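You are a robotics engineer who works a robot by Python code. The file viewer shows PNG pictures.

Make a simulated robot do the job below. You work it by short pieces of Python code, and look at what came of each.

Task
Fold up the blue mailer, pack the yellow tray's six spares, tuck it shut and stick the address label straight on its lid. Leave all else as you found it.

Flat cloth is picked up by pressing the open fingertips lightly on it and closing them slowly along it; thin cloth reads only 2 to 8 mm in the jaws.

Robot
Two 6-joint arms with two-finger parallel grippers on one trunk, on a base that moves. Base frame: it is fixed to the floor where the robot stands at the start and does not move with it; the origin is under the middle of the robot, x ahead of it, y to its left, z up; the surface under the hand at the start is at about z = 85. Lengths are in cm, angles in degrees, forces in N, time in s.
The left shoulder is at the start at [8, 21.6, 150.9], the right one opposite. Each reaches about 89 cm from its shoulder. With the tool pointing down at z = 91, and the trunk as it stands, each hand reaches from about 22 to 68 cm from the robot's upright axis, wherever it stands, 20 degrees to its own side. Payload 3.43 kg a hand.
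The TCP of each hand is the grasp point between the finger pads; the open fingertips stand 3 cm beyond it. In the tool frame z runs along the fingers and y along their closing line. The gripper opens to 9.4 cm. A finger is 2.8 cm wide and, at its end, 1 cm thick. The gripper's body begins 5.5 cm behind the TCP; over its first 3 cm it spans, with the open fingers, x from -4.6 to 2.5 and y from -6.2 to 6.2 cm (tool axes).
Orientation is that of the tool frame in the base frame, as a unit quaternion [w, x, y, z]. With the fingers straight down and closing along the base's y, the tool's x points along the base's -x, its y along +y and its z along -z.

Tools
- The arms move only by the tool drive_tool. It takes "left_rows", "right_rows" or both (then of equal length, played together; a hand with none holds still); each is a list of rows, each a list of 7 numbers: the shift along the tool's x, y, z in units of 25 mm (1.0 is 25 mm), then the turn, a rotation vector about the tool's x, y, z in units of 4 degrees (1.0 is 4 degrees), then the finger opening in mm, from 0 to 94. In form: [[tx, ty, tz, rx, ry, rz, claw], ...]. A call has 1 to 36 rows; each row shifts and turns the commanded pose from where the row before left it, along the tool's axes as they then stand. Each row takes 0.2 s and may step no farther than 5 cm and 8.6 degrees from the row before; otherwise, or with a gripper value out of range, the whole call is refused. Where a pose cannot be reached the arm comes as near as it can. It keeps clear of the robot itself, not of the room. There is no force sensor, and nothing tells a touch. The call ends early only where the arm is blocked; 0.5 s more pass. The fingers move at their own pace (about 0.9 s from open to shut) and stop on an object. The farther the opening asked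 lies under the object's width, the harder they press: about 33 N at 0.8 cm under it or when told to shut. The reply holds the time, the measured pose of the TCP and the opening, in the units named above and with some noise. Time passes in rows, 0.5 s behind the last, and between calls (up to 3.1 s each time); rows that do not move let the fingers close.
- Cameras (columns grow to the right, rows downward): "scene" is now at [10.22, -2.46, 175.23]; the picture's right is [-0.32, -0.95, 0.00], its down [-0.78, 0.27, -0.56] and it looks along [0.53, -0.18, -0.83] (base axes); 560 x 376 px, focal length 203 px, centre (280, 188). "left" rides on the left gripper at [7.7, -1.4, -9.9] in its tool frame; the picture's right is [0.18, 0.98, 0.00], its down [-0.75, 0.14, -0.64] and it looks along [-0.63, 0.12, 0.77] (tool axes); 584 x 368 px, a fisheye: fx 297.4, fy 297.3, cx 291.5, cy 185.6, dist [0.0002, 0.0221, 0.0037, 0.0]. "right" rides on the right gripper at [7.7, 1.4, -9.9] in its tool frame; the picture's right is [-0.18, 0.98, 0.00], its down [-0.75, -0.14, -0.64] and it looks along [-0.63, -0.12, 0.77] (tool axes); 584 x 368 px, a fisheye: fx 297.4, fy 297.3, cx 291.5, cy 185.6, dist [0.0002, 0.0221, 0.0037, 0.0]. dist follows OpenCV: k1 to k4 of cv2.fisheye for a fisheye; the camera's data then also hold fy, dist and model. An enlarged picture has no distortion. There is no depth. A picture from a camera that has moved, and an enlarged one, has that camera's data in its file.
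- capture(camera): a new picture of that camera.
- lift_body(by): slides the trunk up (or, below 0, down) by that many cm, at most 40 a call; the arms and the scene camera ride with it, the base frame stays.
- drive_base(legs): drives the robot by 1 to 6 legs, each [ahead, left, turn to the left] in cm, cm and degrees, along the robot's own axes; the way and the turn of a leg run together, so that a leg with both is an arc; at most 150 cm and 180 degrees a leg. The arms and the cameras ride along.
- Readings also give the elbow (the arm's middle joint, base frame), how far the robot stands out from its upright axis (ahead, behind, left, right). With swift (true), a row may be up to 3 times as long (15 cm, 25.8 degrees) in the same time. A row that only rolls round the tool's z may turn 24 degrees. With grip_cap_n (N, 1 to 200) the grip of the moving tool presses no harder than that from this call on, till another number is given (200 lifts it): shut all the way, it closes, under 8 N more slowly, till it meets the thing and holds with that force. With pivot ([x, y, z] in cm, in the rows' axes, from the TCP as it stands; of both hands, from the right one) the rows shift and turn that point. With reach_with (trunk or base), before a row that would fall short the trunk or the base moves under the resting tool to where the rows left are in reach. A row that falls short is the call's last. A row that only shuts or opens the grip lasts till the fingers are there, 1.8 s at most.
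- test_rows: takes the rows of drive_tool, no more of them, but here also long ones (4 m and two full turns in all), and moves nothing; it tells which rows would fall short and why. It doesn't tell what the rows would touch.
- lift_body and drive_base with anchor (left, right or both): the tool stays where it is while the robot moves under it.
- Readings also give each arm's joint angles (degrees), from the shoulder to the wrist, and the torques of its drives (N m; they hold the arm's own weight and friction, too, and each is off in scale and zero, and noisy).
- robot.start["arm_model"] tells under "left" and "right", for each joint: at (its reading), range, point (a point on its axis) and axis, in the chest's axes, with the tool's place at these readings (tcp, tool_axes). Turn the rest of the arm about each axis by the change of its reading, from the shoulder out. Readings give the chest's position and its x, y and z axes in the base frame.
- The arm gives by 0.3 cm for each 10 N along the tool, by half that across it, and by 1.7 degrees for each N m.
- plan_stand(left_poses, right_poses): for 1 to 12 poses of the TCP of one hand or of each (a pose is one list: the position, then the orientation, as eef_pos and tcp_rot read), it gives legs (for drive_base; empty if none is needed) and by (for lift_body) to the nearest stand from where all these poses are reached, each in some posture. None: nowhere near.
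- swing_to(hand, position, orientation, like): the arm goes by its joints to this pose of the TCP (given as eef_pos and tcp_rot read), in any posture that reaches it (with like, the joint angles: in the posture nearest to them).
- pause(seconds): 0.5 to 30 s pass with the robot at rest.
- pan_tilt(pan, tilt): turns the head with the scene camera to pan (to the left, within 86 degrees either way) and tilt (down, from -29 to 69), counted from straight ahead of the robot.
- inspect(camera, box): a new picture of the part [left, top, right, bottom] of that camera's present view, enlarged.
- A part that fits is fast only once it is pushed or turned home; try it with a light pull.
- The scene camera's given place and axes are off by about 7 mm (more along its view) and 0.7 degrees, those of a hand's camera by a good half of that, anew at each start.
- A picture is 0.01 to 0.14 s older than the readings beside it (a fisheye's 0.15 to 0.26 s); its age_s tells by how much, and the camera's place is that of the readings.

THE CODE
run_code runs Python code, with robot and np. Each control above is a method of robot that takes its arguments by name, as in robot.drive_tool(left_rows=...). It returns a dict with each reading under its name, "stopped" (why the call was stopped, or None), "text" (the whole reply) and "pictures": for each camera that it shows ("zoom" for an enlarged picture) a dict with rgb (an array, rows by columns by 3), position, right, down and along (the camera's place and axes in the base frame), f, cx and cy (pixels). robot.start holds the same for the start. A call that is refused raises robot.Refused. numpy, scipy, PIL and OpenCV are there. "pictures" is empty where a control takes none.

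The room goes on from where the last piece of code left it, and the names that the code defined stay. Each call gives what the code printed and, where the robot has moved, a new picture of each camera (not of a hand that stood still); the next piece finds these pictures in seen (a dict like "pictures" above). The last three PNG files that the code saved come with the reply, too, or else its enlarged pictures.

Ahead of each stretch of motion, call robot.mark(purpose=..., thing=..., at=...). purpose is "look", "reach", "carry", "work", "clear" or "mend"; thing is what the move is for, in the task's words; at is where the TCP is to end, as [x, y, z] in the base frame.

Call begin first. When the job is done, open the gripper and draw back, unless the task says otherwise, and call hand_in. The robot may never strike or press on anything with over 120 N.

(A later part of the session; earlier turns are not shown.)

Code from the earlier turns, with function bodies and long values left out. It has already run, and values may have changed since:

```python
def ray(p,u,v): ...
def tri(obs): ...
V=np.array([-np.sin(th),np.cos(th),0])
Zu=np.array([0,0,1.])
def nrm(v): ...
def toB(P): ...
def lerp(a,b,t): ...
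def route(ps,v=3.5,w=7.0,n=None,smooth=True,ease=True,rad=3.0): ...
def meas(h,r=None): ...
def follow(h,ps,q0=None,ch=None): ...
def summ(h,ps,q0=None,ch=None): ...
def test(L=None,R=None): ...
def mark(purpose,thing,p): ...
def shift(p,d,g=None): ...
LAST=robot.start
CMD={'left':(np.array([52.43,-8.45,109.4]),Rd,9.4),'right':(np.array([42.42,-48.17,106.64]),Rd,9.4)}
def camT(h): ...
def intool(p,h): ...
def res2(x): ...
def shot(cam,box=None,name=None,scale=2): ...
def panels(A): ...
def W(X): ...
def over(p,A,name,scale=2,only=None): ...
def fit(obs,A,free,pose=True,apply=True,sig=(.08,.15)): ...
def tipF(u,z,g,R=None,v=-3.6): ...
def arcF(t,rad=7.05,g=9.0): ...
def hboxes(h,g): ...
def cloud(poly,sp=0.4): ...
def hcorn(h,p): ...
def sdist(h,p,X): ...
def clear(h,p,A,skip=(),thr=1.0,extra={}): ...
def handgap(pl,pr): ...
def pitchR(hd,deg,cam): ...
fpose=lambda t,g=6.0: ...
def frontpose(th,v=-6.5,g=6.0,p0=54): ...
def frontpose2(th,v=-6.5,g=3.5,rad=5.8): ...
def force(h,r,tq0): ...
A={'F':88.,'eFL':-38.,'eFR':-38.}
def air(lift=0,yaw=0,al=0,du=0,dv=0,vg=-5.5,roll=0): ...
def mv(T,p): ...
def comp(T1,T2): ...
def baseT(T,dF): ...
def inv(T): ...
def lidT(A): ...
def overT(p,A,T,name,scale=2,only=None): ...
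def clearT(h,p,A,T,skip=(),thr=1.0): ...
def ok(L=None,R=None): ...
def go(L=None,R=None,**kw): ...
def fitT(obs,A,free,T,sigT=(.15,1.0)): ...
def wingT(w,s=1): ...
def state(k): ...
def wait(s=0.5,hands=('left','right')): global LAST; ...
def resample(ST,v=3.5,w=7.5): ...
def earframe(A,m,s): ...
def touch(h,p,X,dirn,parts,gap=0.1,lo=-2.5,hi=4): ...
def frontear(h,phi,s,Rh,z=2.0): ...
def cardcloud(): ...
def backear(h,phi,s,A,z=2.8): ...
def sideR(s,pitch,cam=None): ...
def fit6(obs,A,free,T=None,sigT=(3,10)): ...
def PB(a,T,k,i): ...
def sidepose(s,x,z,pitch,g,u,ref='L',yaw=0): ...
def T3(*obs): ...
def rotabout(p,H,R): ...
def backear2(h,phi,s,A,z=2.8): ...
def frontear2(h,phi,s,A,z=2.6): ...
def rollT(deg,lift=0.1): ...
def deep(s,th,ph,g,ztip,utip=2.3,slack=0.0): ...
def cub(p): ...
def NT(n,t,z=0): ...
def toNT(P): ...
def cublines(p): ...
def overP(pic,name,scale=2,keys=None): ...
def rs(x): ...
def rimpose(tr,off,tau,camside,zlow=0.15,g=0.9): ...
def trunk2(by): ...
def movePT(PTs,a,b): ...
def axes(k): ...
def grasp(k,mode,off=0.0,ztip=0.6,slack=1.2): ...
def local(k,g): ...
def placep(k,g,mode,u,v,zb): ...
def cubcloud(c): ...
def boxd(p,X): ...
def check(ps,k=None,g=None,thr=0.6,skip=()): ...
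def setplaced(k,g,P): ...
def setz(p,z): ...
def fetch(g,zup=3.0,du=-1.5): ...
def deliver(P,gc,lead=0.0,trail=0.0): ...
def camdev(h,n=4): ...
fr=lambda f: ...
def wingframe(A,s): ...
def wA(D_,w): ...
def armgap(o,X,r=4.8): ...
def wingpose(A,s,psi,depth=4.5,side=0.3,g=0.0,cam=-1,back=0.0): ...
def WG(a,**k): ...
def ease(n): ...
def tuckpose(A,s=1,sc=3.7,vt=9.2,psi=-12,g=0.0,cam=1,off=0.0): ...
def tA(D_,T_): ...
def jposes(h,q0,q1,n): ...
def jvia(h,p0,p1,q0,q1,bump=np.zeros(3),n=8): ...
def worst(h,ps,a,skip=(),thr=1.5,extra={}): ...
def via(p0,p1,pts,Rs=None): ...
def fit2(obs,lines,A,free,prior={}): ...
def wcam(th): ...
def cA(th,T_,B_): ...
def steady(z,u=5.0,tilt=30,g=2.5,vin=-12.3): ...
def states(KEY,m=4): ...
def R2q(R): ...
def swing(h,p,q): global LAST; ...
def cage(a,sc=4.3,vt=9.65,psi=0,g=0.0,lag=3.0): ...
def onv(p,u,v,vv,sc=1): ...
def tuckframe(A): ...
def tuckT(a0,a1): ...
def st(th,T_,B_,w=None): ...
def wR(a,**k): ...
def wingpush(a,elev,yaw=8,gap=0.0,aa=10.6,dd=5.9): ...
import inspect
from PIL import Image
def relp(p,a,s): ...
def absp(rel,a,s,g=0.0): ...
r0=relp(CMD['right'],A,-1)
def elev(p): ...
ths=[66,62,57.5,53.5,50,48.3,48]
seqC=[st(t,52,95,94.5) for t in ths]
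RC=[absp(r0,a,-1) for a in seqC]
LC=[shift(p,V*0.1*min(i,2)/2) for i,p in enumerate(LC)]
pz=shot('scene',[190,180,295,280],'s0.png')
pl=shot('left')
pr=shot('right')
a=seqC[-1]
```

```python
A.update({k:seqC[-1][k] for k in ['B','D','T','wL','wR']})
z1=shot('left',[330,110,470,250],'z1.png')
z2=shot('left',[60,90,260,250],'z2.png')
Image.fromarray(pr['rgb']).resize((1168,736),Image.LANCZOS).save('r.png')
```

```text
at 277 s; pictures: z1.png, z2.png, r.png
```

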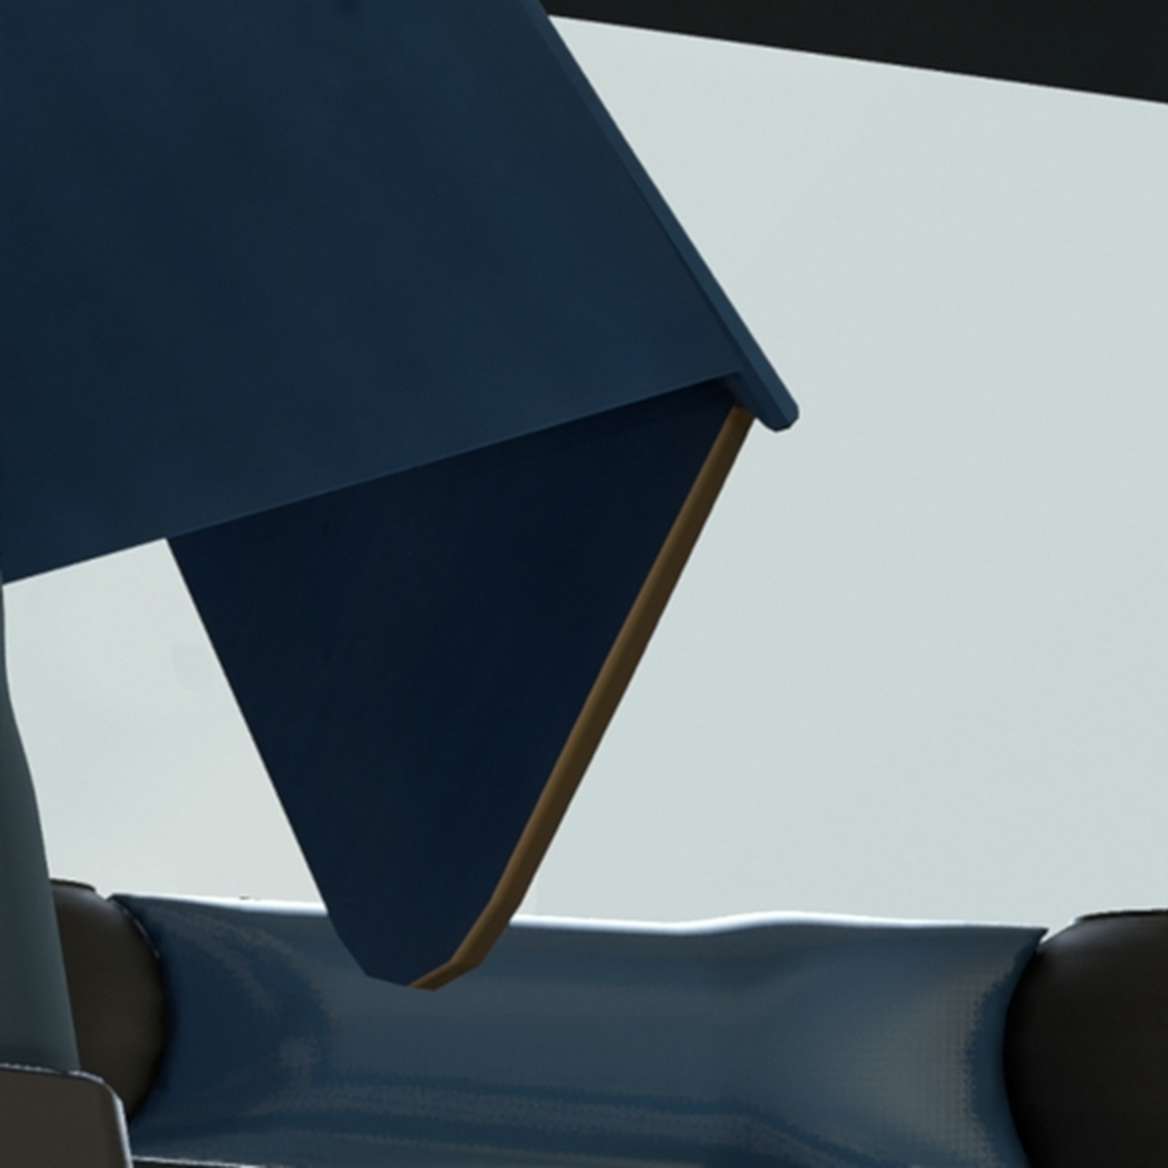

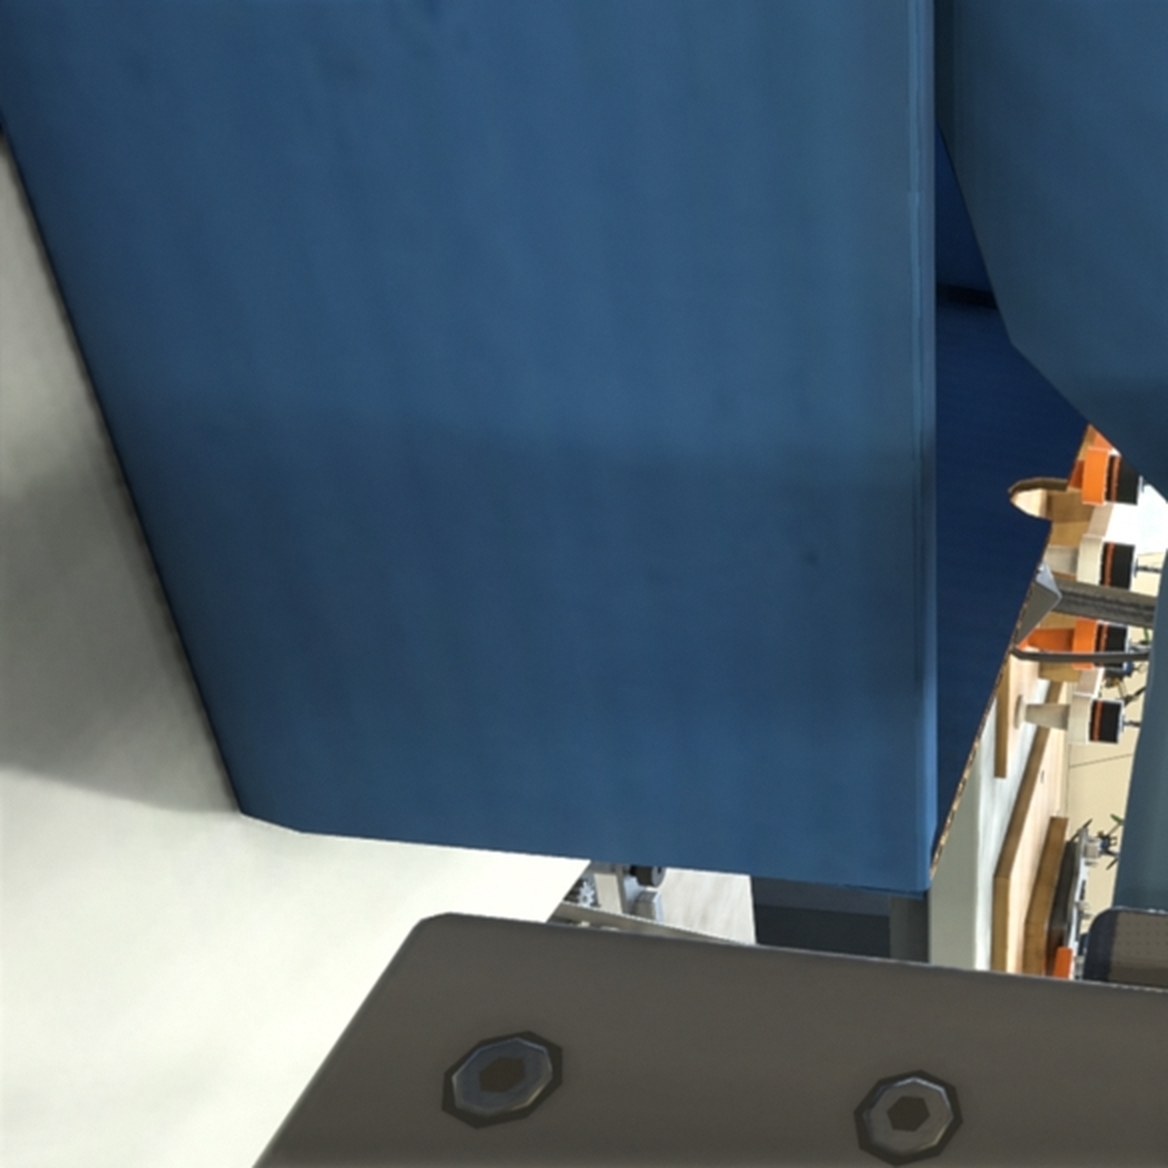

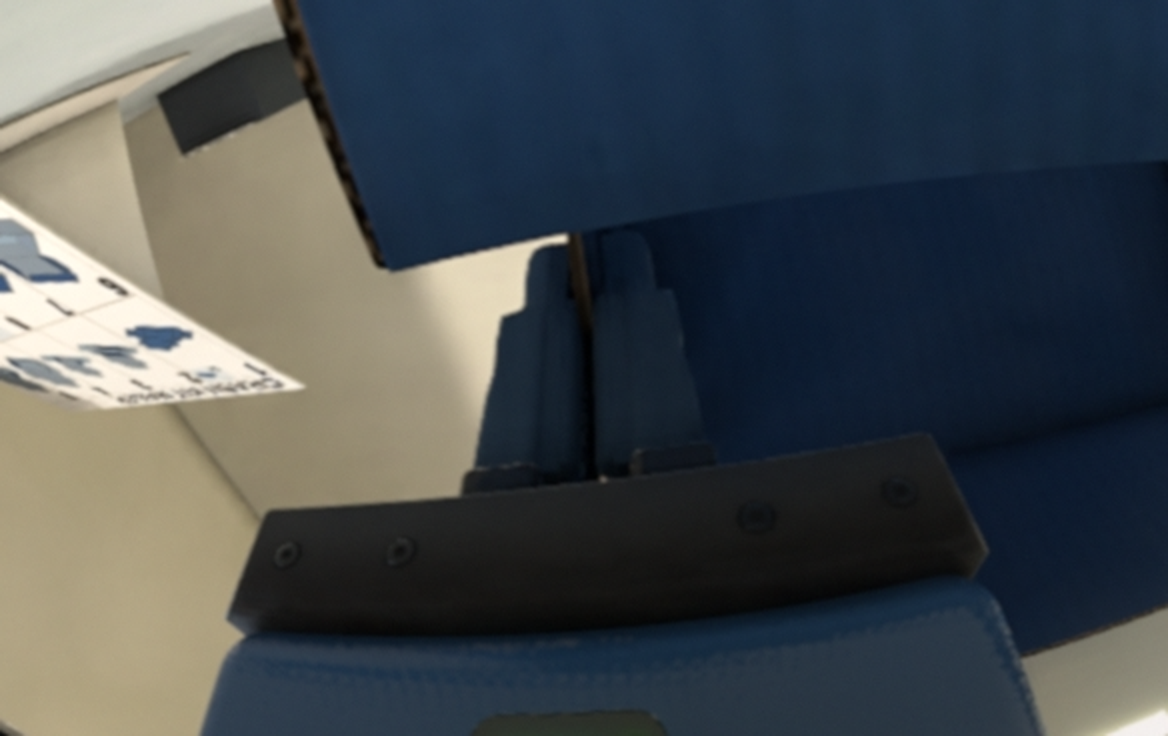

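```python
obs=[(pz,2,[('D',2,284,440),('D',1,760,285),('oL',2,298,347),('F',5,357,632),('F',6,395,662),('F',3,592,557)]),
     (z1,2,[('D',2,786,420),('T',7,745,408),('T',6,505,915),('T',5,468,963),('T',4,425,987)]),
     (z2,2,[('oL',0,243,812),('oL',1,925,893),('F',3,1008,495),('wL',4,1012,343)]),
     (pr,2,[('F',1,385,269)])]
lines=[(3,'F',1,2,1160,162),(3,'T',3,4,1100,630),(1,'D',2,3,540,8),(2,'oL',0,3,4,135)]
s=fit2(obs,lines,A,['B','D','wL','F','T'],{'B':(95,1.5),'F':(87,1.5)})
over(pz,A,'o_s.png',2); over(pl,A,'o_l.png',2); over(pr,A,'o_r.png',2)
print(180-A['B']-A['D'],toB(CMD['right'][0]),toB(absp(r0,A,-1)[0]))
```

```text
pose [53.28 -8.3  -9.55] moved [ 0.05  0.01 -1.47  0.18] +- [0.18 0.14 0.41] {'B': (92.8, 1.0), 'D': (38.3, 1.1), 'wL': (92.4, 2.7), 'F': (86.6, 1.0), 'T': (48.2, 0.7)} maxres 15.9
48.94424620277733 [ -4.01 -11.27  12.9 ] [ -3.87 -11.14  13.11]
at 277 s; pictures: o_s.png, o_l.png, o_r.png
```

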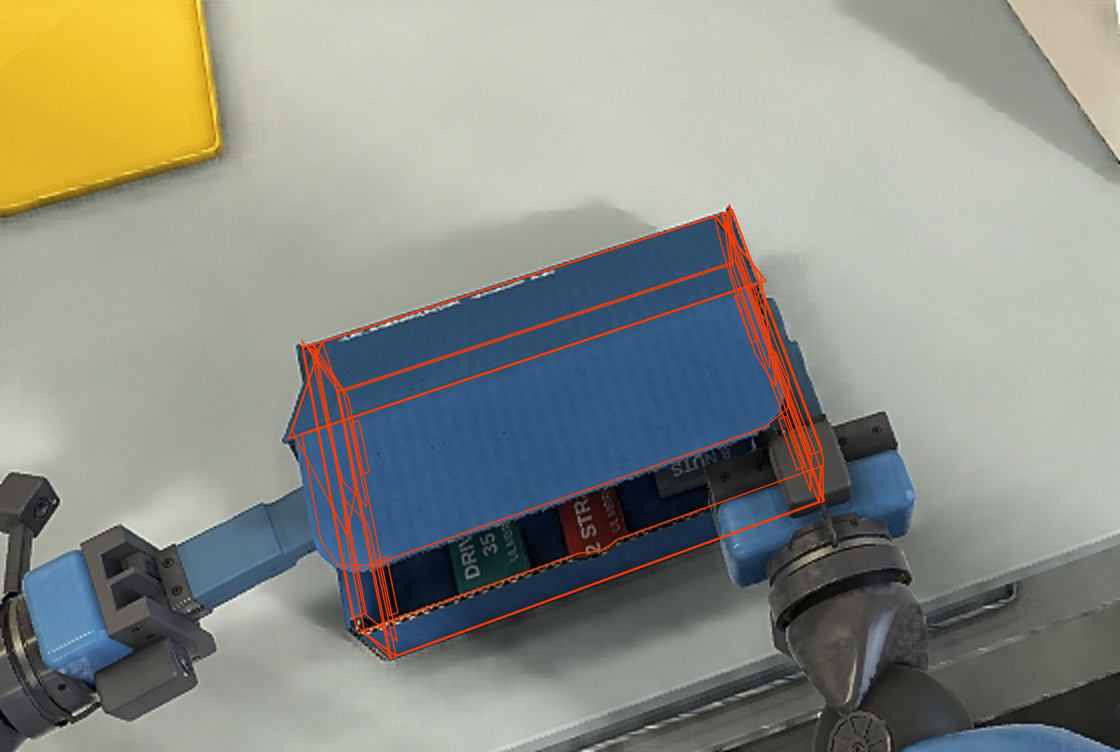

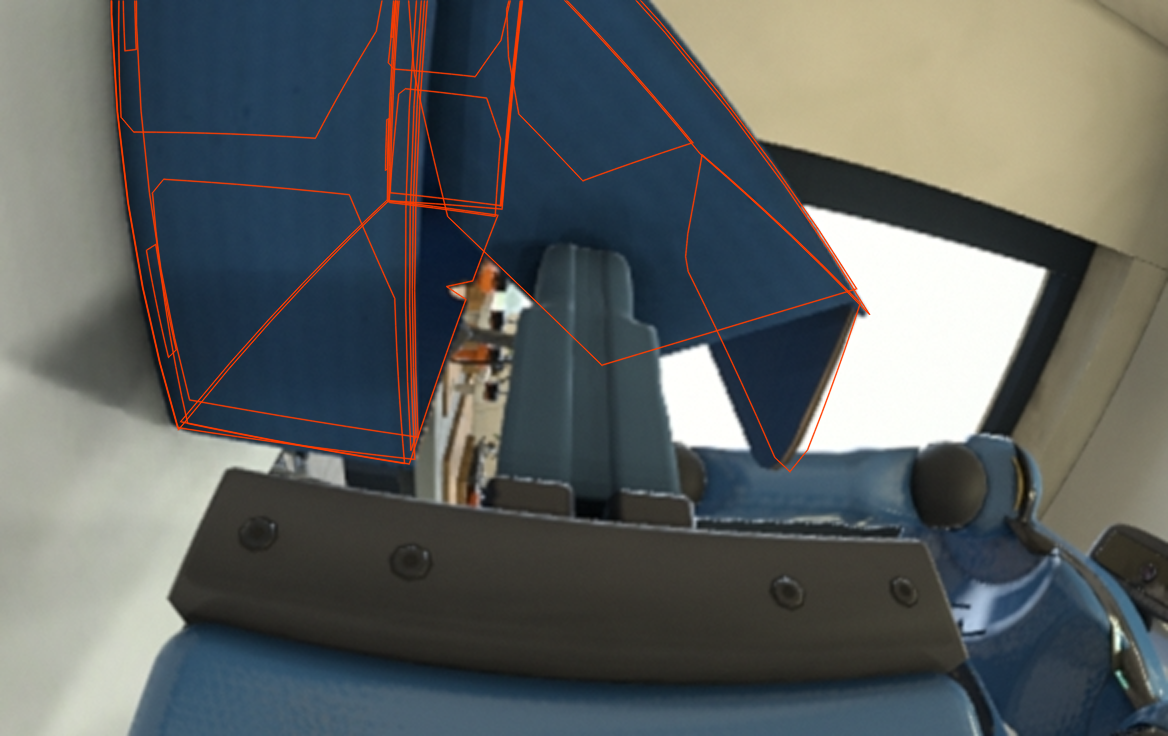

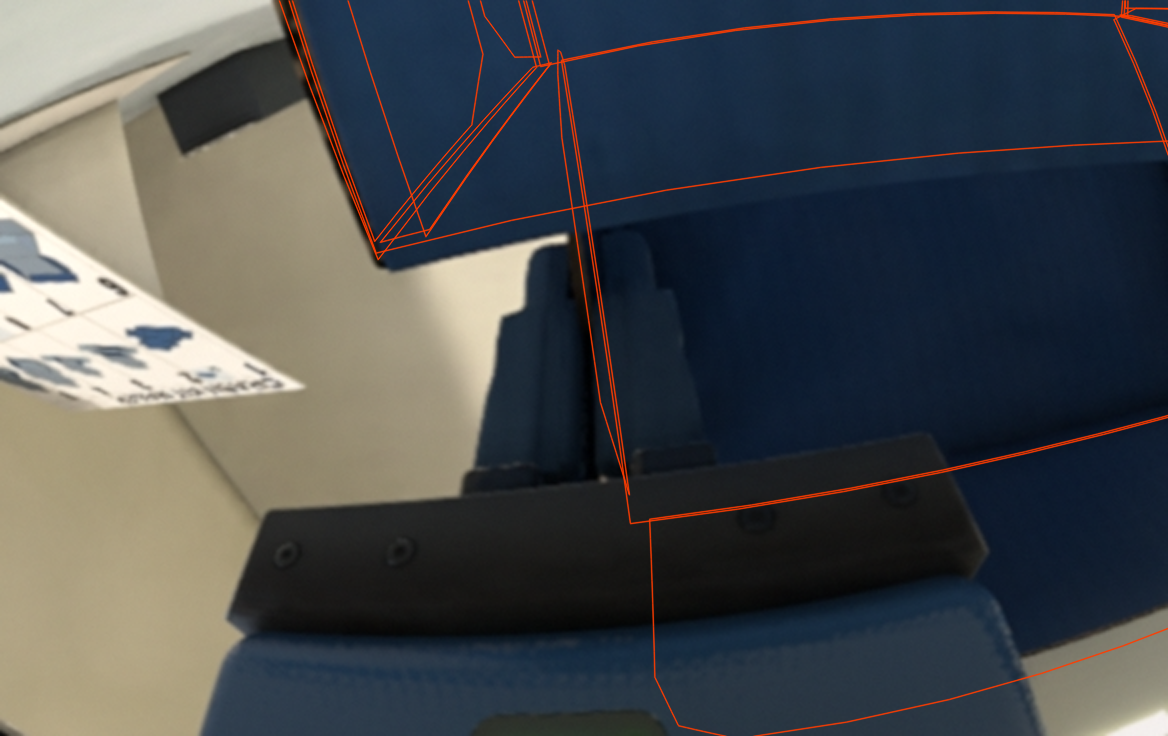

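```python
for uv in [(786,420),(745,408),(625,660),(505,915),(468,963),(425,987)]:
    print(uv,toB(onv(z1,*uv,11.15,2)).round(2))
for T_ in (48,50,52):
    print(T_,np.array(panels(dict(A,T=T_))['T'])[[7,6,5,4]].round(2).tolist())
A['T']=50.5
Ac=dict(A)
PREL=tuckpose(Ac,sc=3.75,vt=13.4,psi=0,g=2.6,cam=-1)
c=CMD['left']
psL=route([c,(shift(c,V*2.0+Zu*1.0)[0],lerp(c,PREL,0.15)[1],0.3),shift(PREL,V*0.6-Zu*1.5),PREL],v=3.0,w=7)
for p in psL: print(toB(p[0]+p[1][:,2]*3).round(1),round(p[2],1),elev(p),clear('left',p,Ac,thr=1.5))
test(L=psL)
```

```text
(786, 420) [-3.07 11.15 20.29]
(745, 408) [-3.01 11.15 19.93]
(625, 660) [-5.33 11.15 19.8 ]
(505, 915) [-8.05 11.15 19.65]
(468, 963) [-8.62 11.15 19.49]
(425, 987) [-8.94 11.15 19.19]
48 [[-2.73, 11.15, 20.02], [-8.03, 11.15, 20.1], [-9.43, 10.6, 20.13], [-9.93, 9.2, 20.14]]
50 [[-2.73, 11.15, 20.02], [-8.03, 11.15, 19.92], [-9.43, 10.6, 19.89], [-9.93, 9.2, 19.88]]
52 [[-2.73, 11.15, 20.02], [-8.02, 11.15, 19.73], [-9.42, 10.6, 19.66], [-9.92, 9.2, 19.63]]
[-3.  12.7 12.4] 0.1 (-2.9, 8.8, -0.0) ['wL/f+ 1.01']
[-4.  13.6 14.3] 0.9 (-2.5, 6.0, -0.0) []
[-5.3 13.9 16.7] 1.9 (-1.9, 2.5, -0.0) []
[-6.3 13.7 18.9] 2.5 (-1.6, 0.2, -0.0) []
[-6.4 13.4 19.9] 2.6 (-1.6, -0.0, 0.0) []
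left hand would fall short: row 3, 4 (row 3: joint 5 at its end (1 is at the shoulder); short by 0.7 cm and 1.0 degrees; the last pose is in reach with the trunk moved by -25.0 cm; with reach_with the robot looks for a place from which the rows are in reach)
at 277 s; pictures: scene
```

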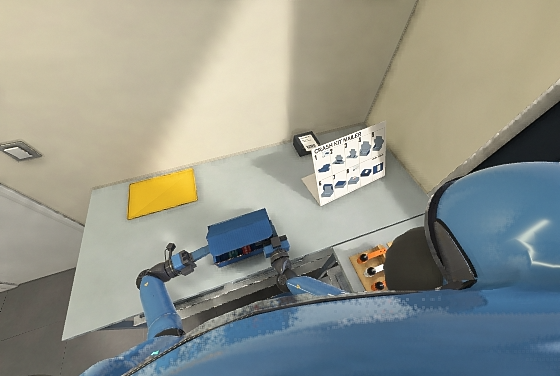

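```python
o=follow('left',psL); print(type(o),len(o)); print(o[0] if not isinstance(o,tuple) else [type(x) for x in o])
summ('left',psL)
print(LAST['left_joint angles'])
KEY2=[(49,50.5,93),(42,80,92.5),(34,97,90.5),(30,99.5,89),(26,99.5,89),(22,98,89)]
for psi in (0,4,8,12):
    ss=states(KEY2,3)
    ps=route([c,tuckpose(Ac,sc=3.75,vt=13.4,psi=psi,g=2.6,cam=-1)])+[cage(a,sc=3.75,psi=psi) for a in ss]
    print(psi); summ('left',ps)
    print(worst('left',ps[-1:],ss[-1],skip=('T',),thr=3))
```

```text
<class 'list'> 5
{'q': array([ 28.61,   3.55,   0.  ,  62.09, -97.94, 106.93, -28.43]), 'e': np.float64(4.3859115713348206e-05), 'm': np.float64(8.070935247514797), 'dq': np.float64(1.2290647524852005), 'elbow': array([ 26.6 ,  19.78, 113.91]), 'wrist': array([52.7 , 28.2 , 97.45])}
left 5 rows err 0.00 margin -3@3 dq 7 elbowz 114 wristz 97 minJ6 107 q@ [ 30.   0.  79. -96. 118. -14.] qend [ 30.  -1.  82. -95. 118. -12.]
[27.7, 2.5, 0.0, 62.2, -97.3, 105.7, -29.3]
0
left 20 rows err 0.01 margin -3@3 dq 15 elbowz 113 wristz 95 minJ6 107 q@ [ 30.  -1.  82. -95. 118. -12.] qend [  25.    3.   59. -102.  111. -110.]
{'F/f+u': (1.28, 0), 'D/f-u': (1.97, 0), 'eFL/f-u': (1.02, 0), 'wL/f-': (0.4, 0), 'oL/f-u': (0.6, 0), 'sL/f-u': (0.68, 0), 'iL/f-u': (0.62, 0)}
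4
left 20 rows err 0.01 margin -1@3 dq 15 elbowz 113 wristz 94 minJ6 107 q@ [ 31.  -3.  84. -94. 116. -11.] qend [  25.    4.   53.  -99.  111. -113.]
{'F/f+u': (1.07, 0), 'D/f-': (2.13, 0), 'eFL/f-u': (0.83, 0), 'wL/f-': (0.41, 0), 'oL/f-u': (0.38, 0), 'sL/f-u': (0.46, 0), 'iL/f-u': (0.42, 0), 'table/wrist': (2.94, 0)}
8
left 21 rows err 0.01 margin 2@4 dq 15 elbowz 113 wristz 92 minJ6 106 q@ [ 32.  -5.  87. -94. 113. -11.] qend [  25.    6.   46.  -97.  112. -116.]
{'F/f+u': (0.85, 0), 'D/f-': (2.16, 0), 'eFL/f-u': (0.63, 0), 'wL/f-': (0.45, 0), 'oL/f-u': (0.15, 0), 'sL/f-u': (0.22, 0), 'iL/f-u': (0.23, 0), 'table/wrist': (1.03, 0)}
12
left 21 rows err 0.00 margin 2@20 dq 16 elbowz 113 wristz 91 minJ6 104 q@ [  25.    9.   38.  -95.  113. -120.] qend [  25.    9.   38.  -95.  113. -120.]
{'F/f+u': (0.62, 0), 'D/f-': (2.17, 0), 'eFL/f-u': (0.41, 0), 'wL/f-': (0.48, 0), 'oL/f-u': (-0.02, 0), 'sL/f-u': (0.01, 0), 'iL/f-u': (0.02, 0), 'table/wrist': (-0.84, 0)}
at 277 s; pictures: none, as the robot has not moved
```

```python
ss=states(KEY2,3)
for psi in (0,2,4):
    ps=route([c,tuckpose(Ac,sc=3.75,vt=13.0,psi=9,g=2.6,cam=-1)])+[cage(a,sc=3.75,psi=psi) for a in ss]
    o=follow('left',ps); print(psi,[round(x['q'][5],1) for x in o])
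```

```text
0 [np.float64(105.7), np.float64(107.4), np.float64(109.3), np.float64(110.9), np.float64(111.7), np.float64(112.7), np.float64(112.7), np.float64(112.6), np.float64(112.4), np.float64(112.2), np.float64(111.9), np.float64(111.5), np.float64(111.4), np.float64(111.3), np.float64(111.1), np.float64(111.0), np.float64(111.0), np.float64(110.9), np.float64(110.8), np.float64(110.7), np.float64(110.6)]
2 [np.float64(105.7), np.float64(107.4), np.float64(109.3), np.float64(110.9), np.float64(111.7), np.float64(111.2), np.float64(111.5), np.float64(111.6), np.float64(111.6), np.float64(111.7), np.float64(111.6), np.float64(111.5), np.float64(111.4), np.float64(111.4), np.float64(111.3), np.float64(111.3), np.float64(111.2), np.float64(111.2), np.float64(111.1), np.float64(111.1), np.float64(111.0)]
4 [np.float64(105.7), np.float64(107.4), np.float64(109.3), np.float64(110.9), np.float64(111.7), np.float64(109.8), np.float64(110.2), np.float64(110.6), np.float64(110.9), np.float64(111.1), np.float64(111.3), np.float64(111.5), np.float64(111.5), np.float64(111.5), np.float64(111.5), np.float64(111.5), np.float64(111.5), np.float64(111.5), np.float64(111.5), np.float64(111.5), np.float64(111.4)]
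at 277 s; pictures: none, as the robot has not moved
```

```python
PREL=tuckpose(Ac,sc=3.85,vt=12.8,psi=8,g=2.6,cam=-1)
psL=route([c,(shift(c,V*1.9+Zu*1.0)[0],lerp(c,PREL,0.15)[1],0.3),shift(PREL,V*0.8-Zu*1.8),PREL],v=3.0,w=7)
for p in psL: print(toB(p[0]+p[1][:,2]*3).round(1),round(p[2],1),elev(p),clear('left',p,Ac,thr=1.5))
summ('left',psL)
mark('reach','tuck flap of the mailer',PREL[0])
r=go(L=psL)
pz=shot('scene',[190,180,295,280],'s0.png'); pl=shot('left'); pr=shot('right')
over(pz,Ac,'o_s.png',2); over(pr,Ac,'o_r.png',2); over(pl,Ac,'o_l.png',2)
```

```text
[-3.  12.7 12.5] 0.2 (-2.9, 9.3, 0.0) ['wL/f+ 0.99']
[-4.  13.5 14.4] 1.0 (-2.5, 8.9, 0.1) []
[-5.5 13.6 16.7] 2.0 (-1.9, 8.3, 0.2) []
[-6.5 13.2 18.9] 2.6 (-1.6, 8.0, 0.2) []
[-6.5 12.8 19.9] 2.6 (-1.6, 8.0, 0.2) []
left 5 rows err 0.00 margin 2@3 dq 8 elbowz 113 wristz 97 minJ6 107 q@ [ 32.  -5.  84. -94. 113. -13.] qend [ 32.  -6.  87. -93. 112. -11.]
left B [-7.22 15.96 19.82] dev [-0.3   0.19 -0.07] rot 0.4 open 2.64 tq [-3.01  6.61  6.67  1.16  0.18  0.11]
at 279 s; pictures: scene, left, o_s.png, o_r.png, o_l.png
```

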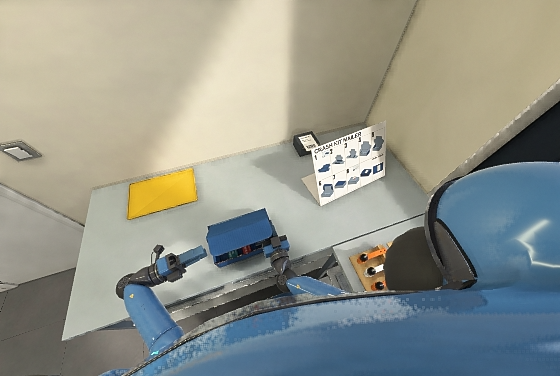

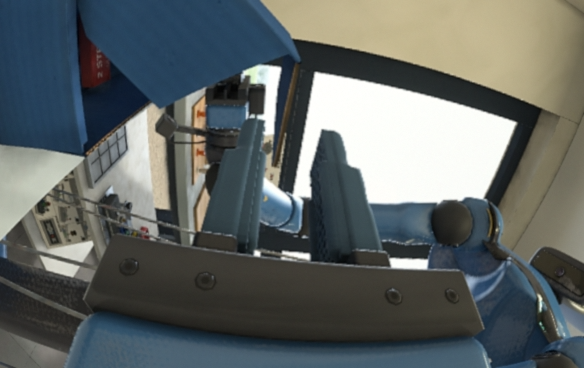

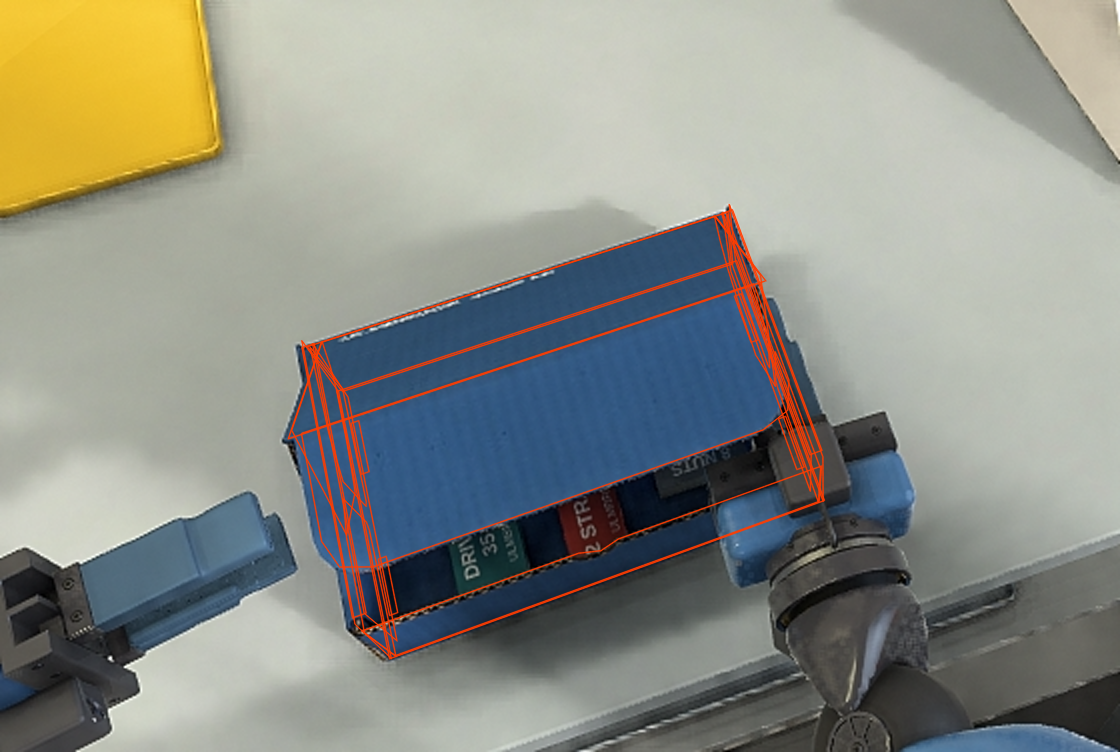

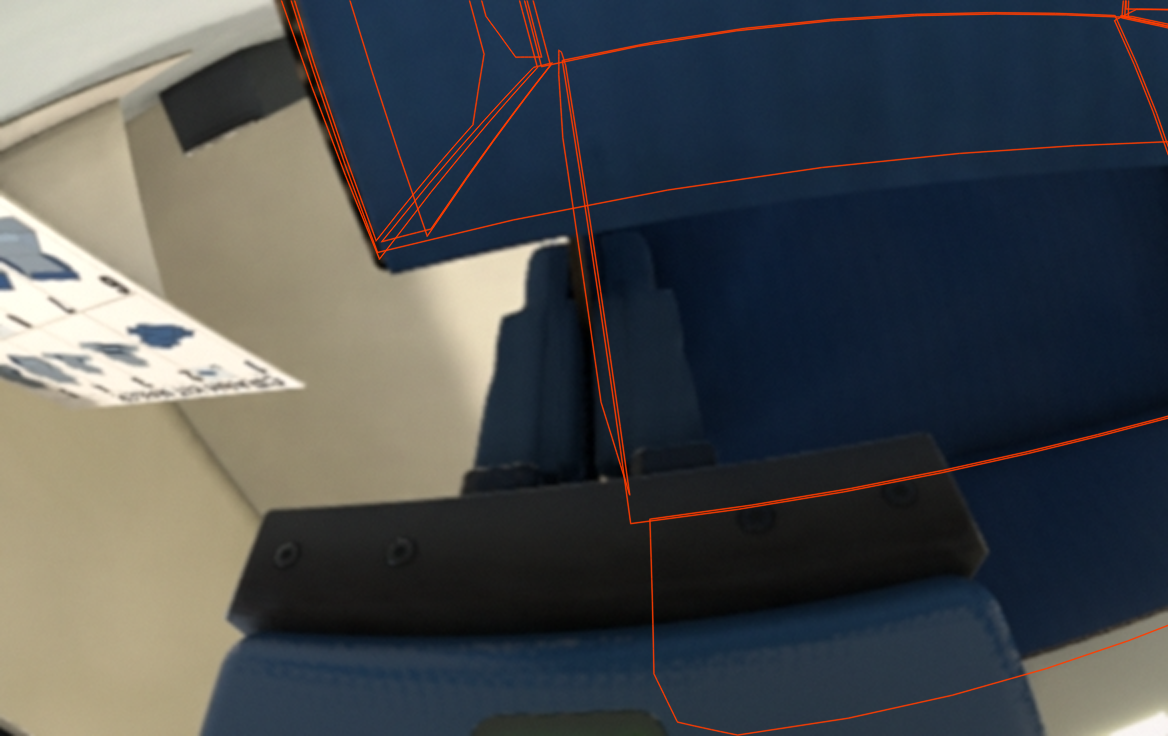

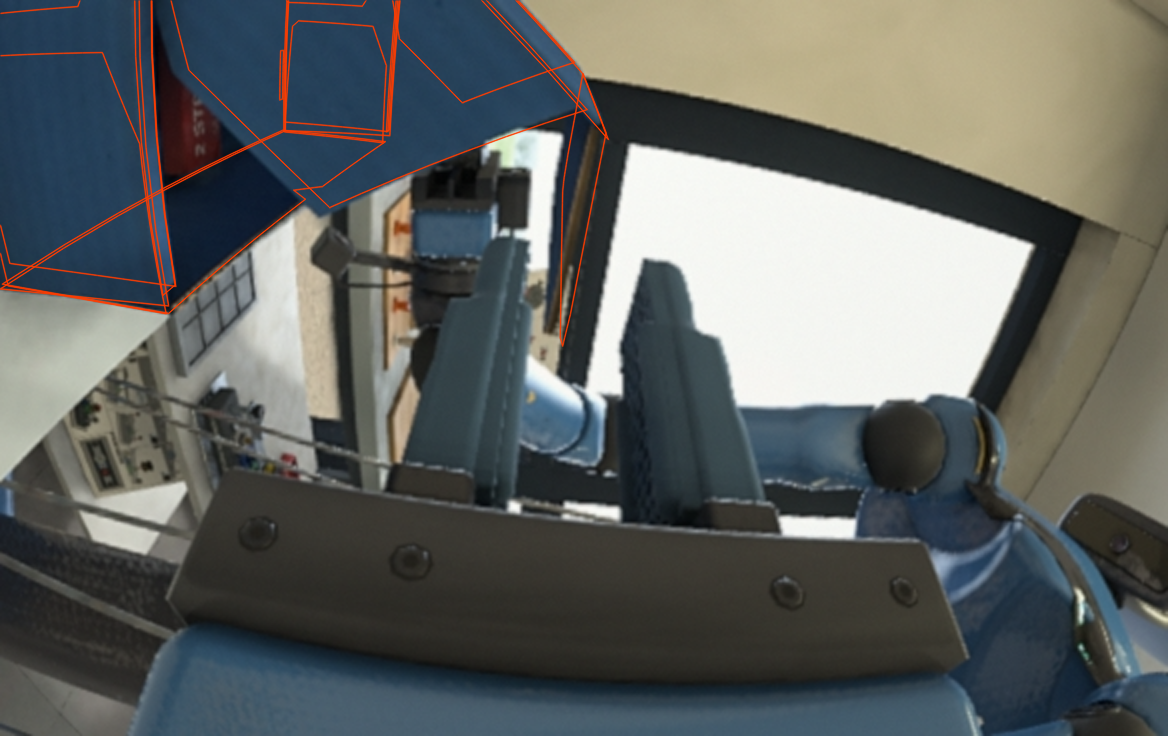

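```python
z1b=shot('left',[230,30,370,180],'z1.png')
z2b=shot('left',[20,0,200,170],'z2.png')
```

```text
at 279 s; pictures: z1.png, z2.png
```

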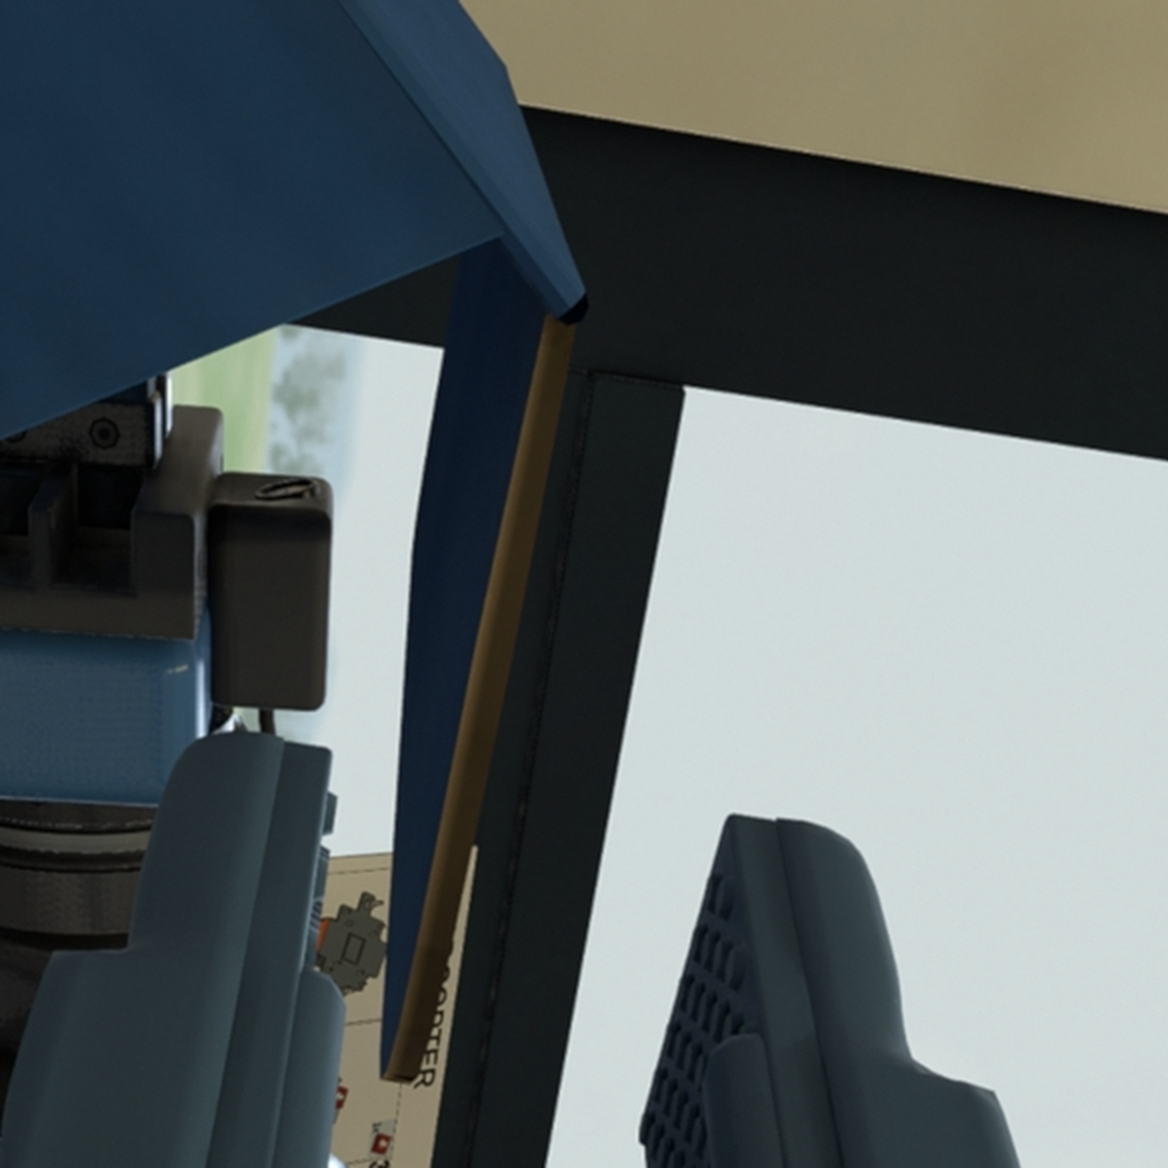

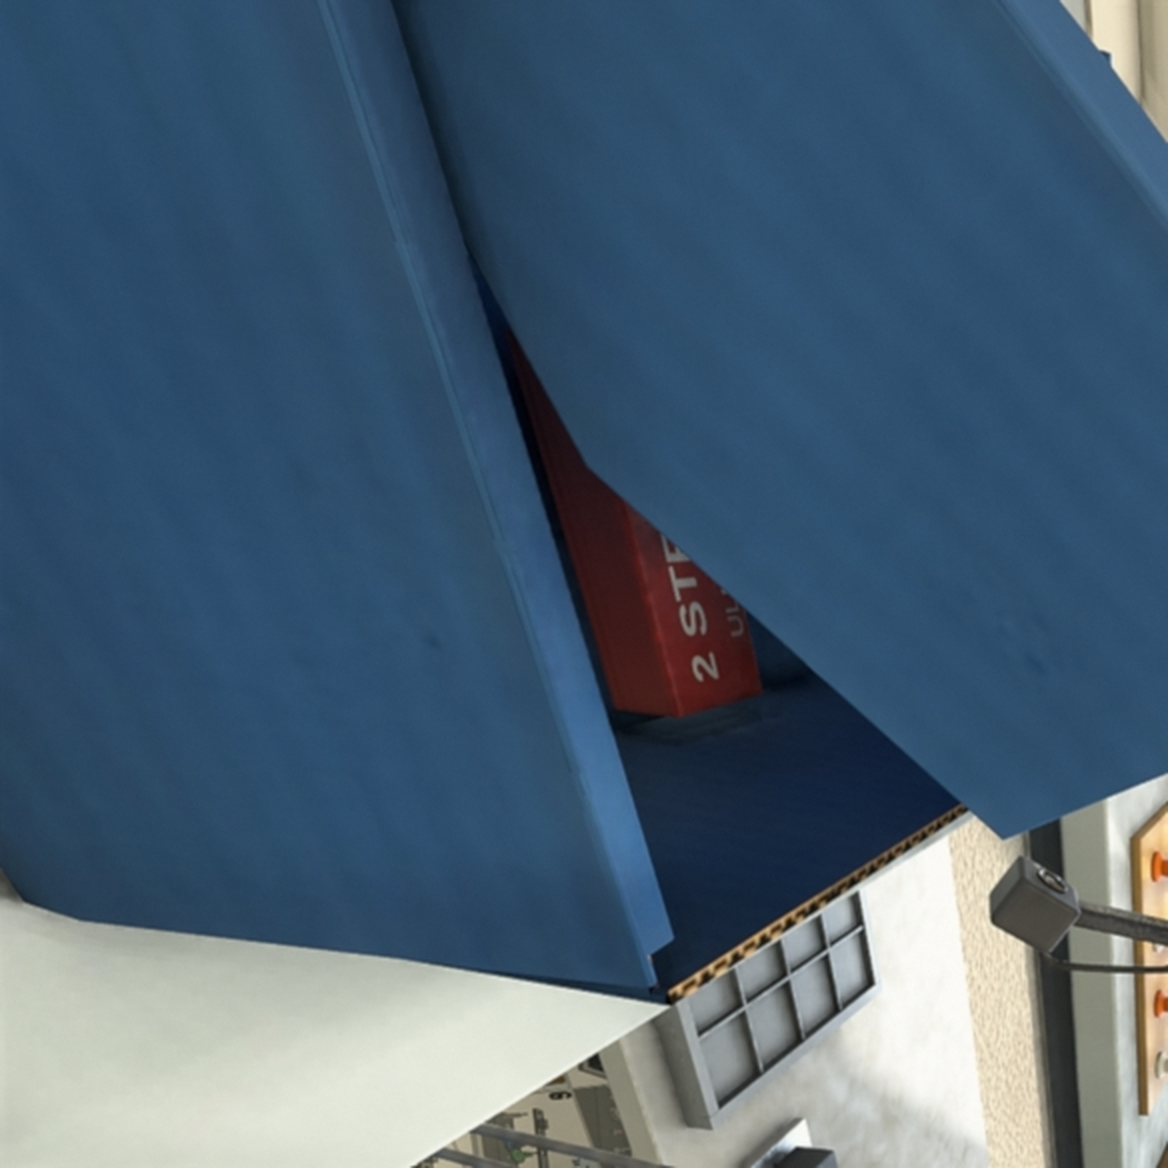

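```python
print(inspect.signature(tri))
def tri2(obs):
    Am=np.zeros((3,3)); b=np.zeros(3)
    for p,u,v,sc in obs:
        d=nrm(ray(p,u/sc,v/sc)); M=np.eye(3)-np.outer(d,d); Am+=M; b+=M@np.array(p['position'])
    X=np.linalg.solve(Am,b)
    return X,[round(float(np.linalg.norm(np.cross(nrm(ray(p,u/sc,v/sc)),X-np.array(p['position'])))),2) for p,u,v,sc in obs]
for a_,b_ in [((786,420),(572,310)),((505,915),(437,925)),((738,373),(500,237)),((745,408),(560,318))]:
    X,e=tri2([(z1,*a_,2),(z1b,*b_,2)]); print(toB(X).round(2),e)
print('on planes',toB(onv(z1b,572,310,11.76,2)).round(2),[toB(onv(z1b,*uv,11.15,2)).round(2) for uv in [(560,318),(495,640),(437,925)]])
print('wing',toB(onv(z1b,500,237,11.76,2)).round(2),toB(onv(z2b,1003,838,12.3,2)).round(2),toB(onv(z2b,590,468,12.3,2)).round(2))
print('wall',toB(onv(z2b,652,988,12.95,2)).round(2),toB(onv(z2b,668,1000,12.6,2)).round(2),toB(onv(z2b,22,902,12.95,2)).round(2))
print(np.array(panels(dict(A,wL=85))['wL'])[4:].round(2),np.array(panels(A)['D'])[2].round(2))
print(toB(LAST['left_eef_pos'] if 'left_eef_pos' in LAST else meas('left')[0]),toB(CMD['left'][0]))
```

```text
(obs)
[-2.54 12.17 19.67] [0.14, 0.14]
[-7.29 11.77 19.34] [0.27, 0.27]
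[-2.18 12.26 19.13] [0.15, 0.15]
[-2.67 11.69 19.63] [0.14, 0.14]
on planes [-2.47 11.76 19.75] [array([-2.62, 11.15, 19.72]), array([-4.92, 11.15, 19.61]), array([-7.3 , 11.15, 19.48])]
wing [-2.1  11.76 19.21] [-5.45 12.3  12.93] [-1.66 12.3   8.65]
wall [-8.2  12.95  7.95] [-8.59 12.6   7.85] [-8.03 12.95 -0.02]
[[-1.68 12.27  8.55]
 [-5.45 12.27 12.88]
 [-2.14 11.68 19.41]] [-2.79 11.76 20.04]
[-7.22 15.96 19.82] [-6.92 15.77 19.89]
at 279 s; pictures: none, as the robot has not moved
```

```python
z3=shot('scene',[200,200,280,275],'z3.png')
obs=[(pz,2,[('D',2,284,440),('D',1,760,285),('oL',2,298,347),('F',5,357,632),('F',6,395,662),('F',3,592,557)]),
     (z1b,2,[('D',2,572,310),('wL',6,500,237)]),
     (z2b,2,[('oL',0,22,902),('oL',1,652,988),('F',5,668,1000),('wL',4,590,468),('wL',5,1003,838)]),
     (pr,2,[('F',1,385,269)])]
lines=[(3,'F',1,2,1160,166),(3,'T',3,4,1100,630),(1,'T',6,7,437,925),(1,'T',6,7,495,640),(1,'D',1,2,505,65),(0,'D',0,3,500,283),(2,'F',4,5,960,810)]
s=fit2(obs,lines,A,['B','D','wL','F','T'],{'B':(93,2.5),'F':(87,1.5)})
print(s.fun.round(1))
over(z3,A,'o_s.png',2); over(z1b,A,'o_l.png',2); over(z2b,A,'o_r.png',2)
print(180-A['B']-A['D'],np.array(panels(A)['T'])[[7,6]].round(2))
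```

```text
pose [53.54 -8.43 -9.35] moved [ 0.26 -0.14  0.2   0.24] +- [0.18 0.15 0.41] {'B': (93.4, 0.6), 'D': (37.7, 0.7), 'wL': (86.0, 1.2), 'F': (86.1, 0.7), 'T': (52.7, 0.8)} maxres 10.1
[-0.1  0.9  0.3 -0.3 -0.3 -1.   0.   1.  -1.3 -0.7  1.4 -1.   0.5 -0.2 -0.5  0.6  0.  -0.1  1.5  1.3 10.1 -0.7 -5.8  3.9  0.4 -0.4 -0.4 -0.4 -0.2  0.5 -0.8
 -0.7  0.5  1.5  1.4 -1.6 -3.3  0.8 -0.2 -0.3  0.3 -0.3  1.  -1.4  0.6  0.9  1.8 -0.5 -1.2  0.2  0.2  0.2 -0.4 -1.8 -0.2  0.5 -0.1  1.4 -2.4  0.  -0.   0.
  1.1  0.2 -0.6]
48.882686501713245 [[-2.83 11.15 20.  ]
 [-8.11 11.15 19.65]]
at 279 s; pictures: o_s.png, o_l.png, o_r.png
```

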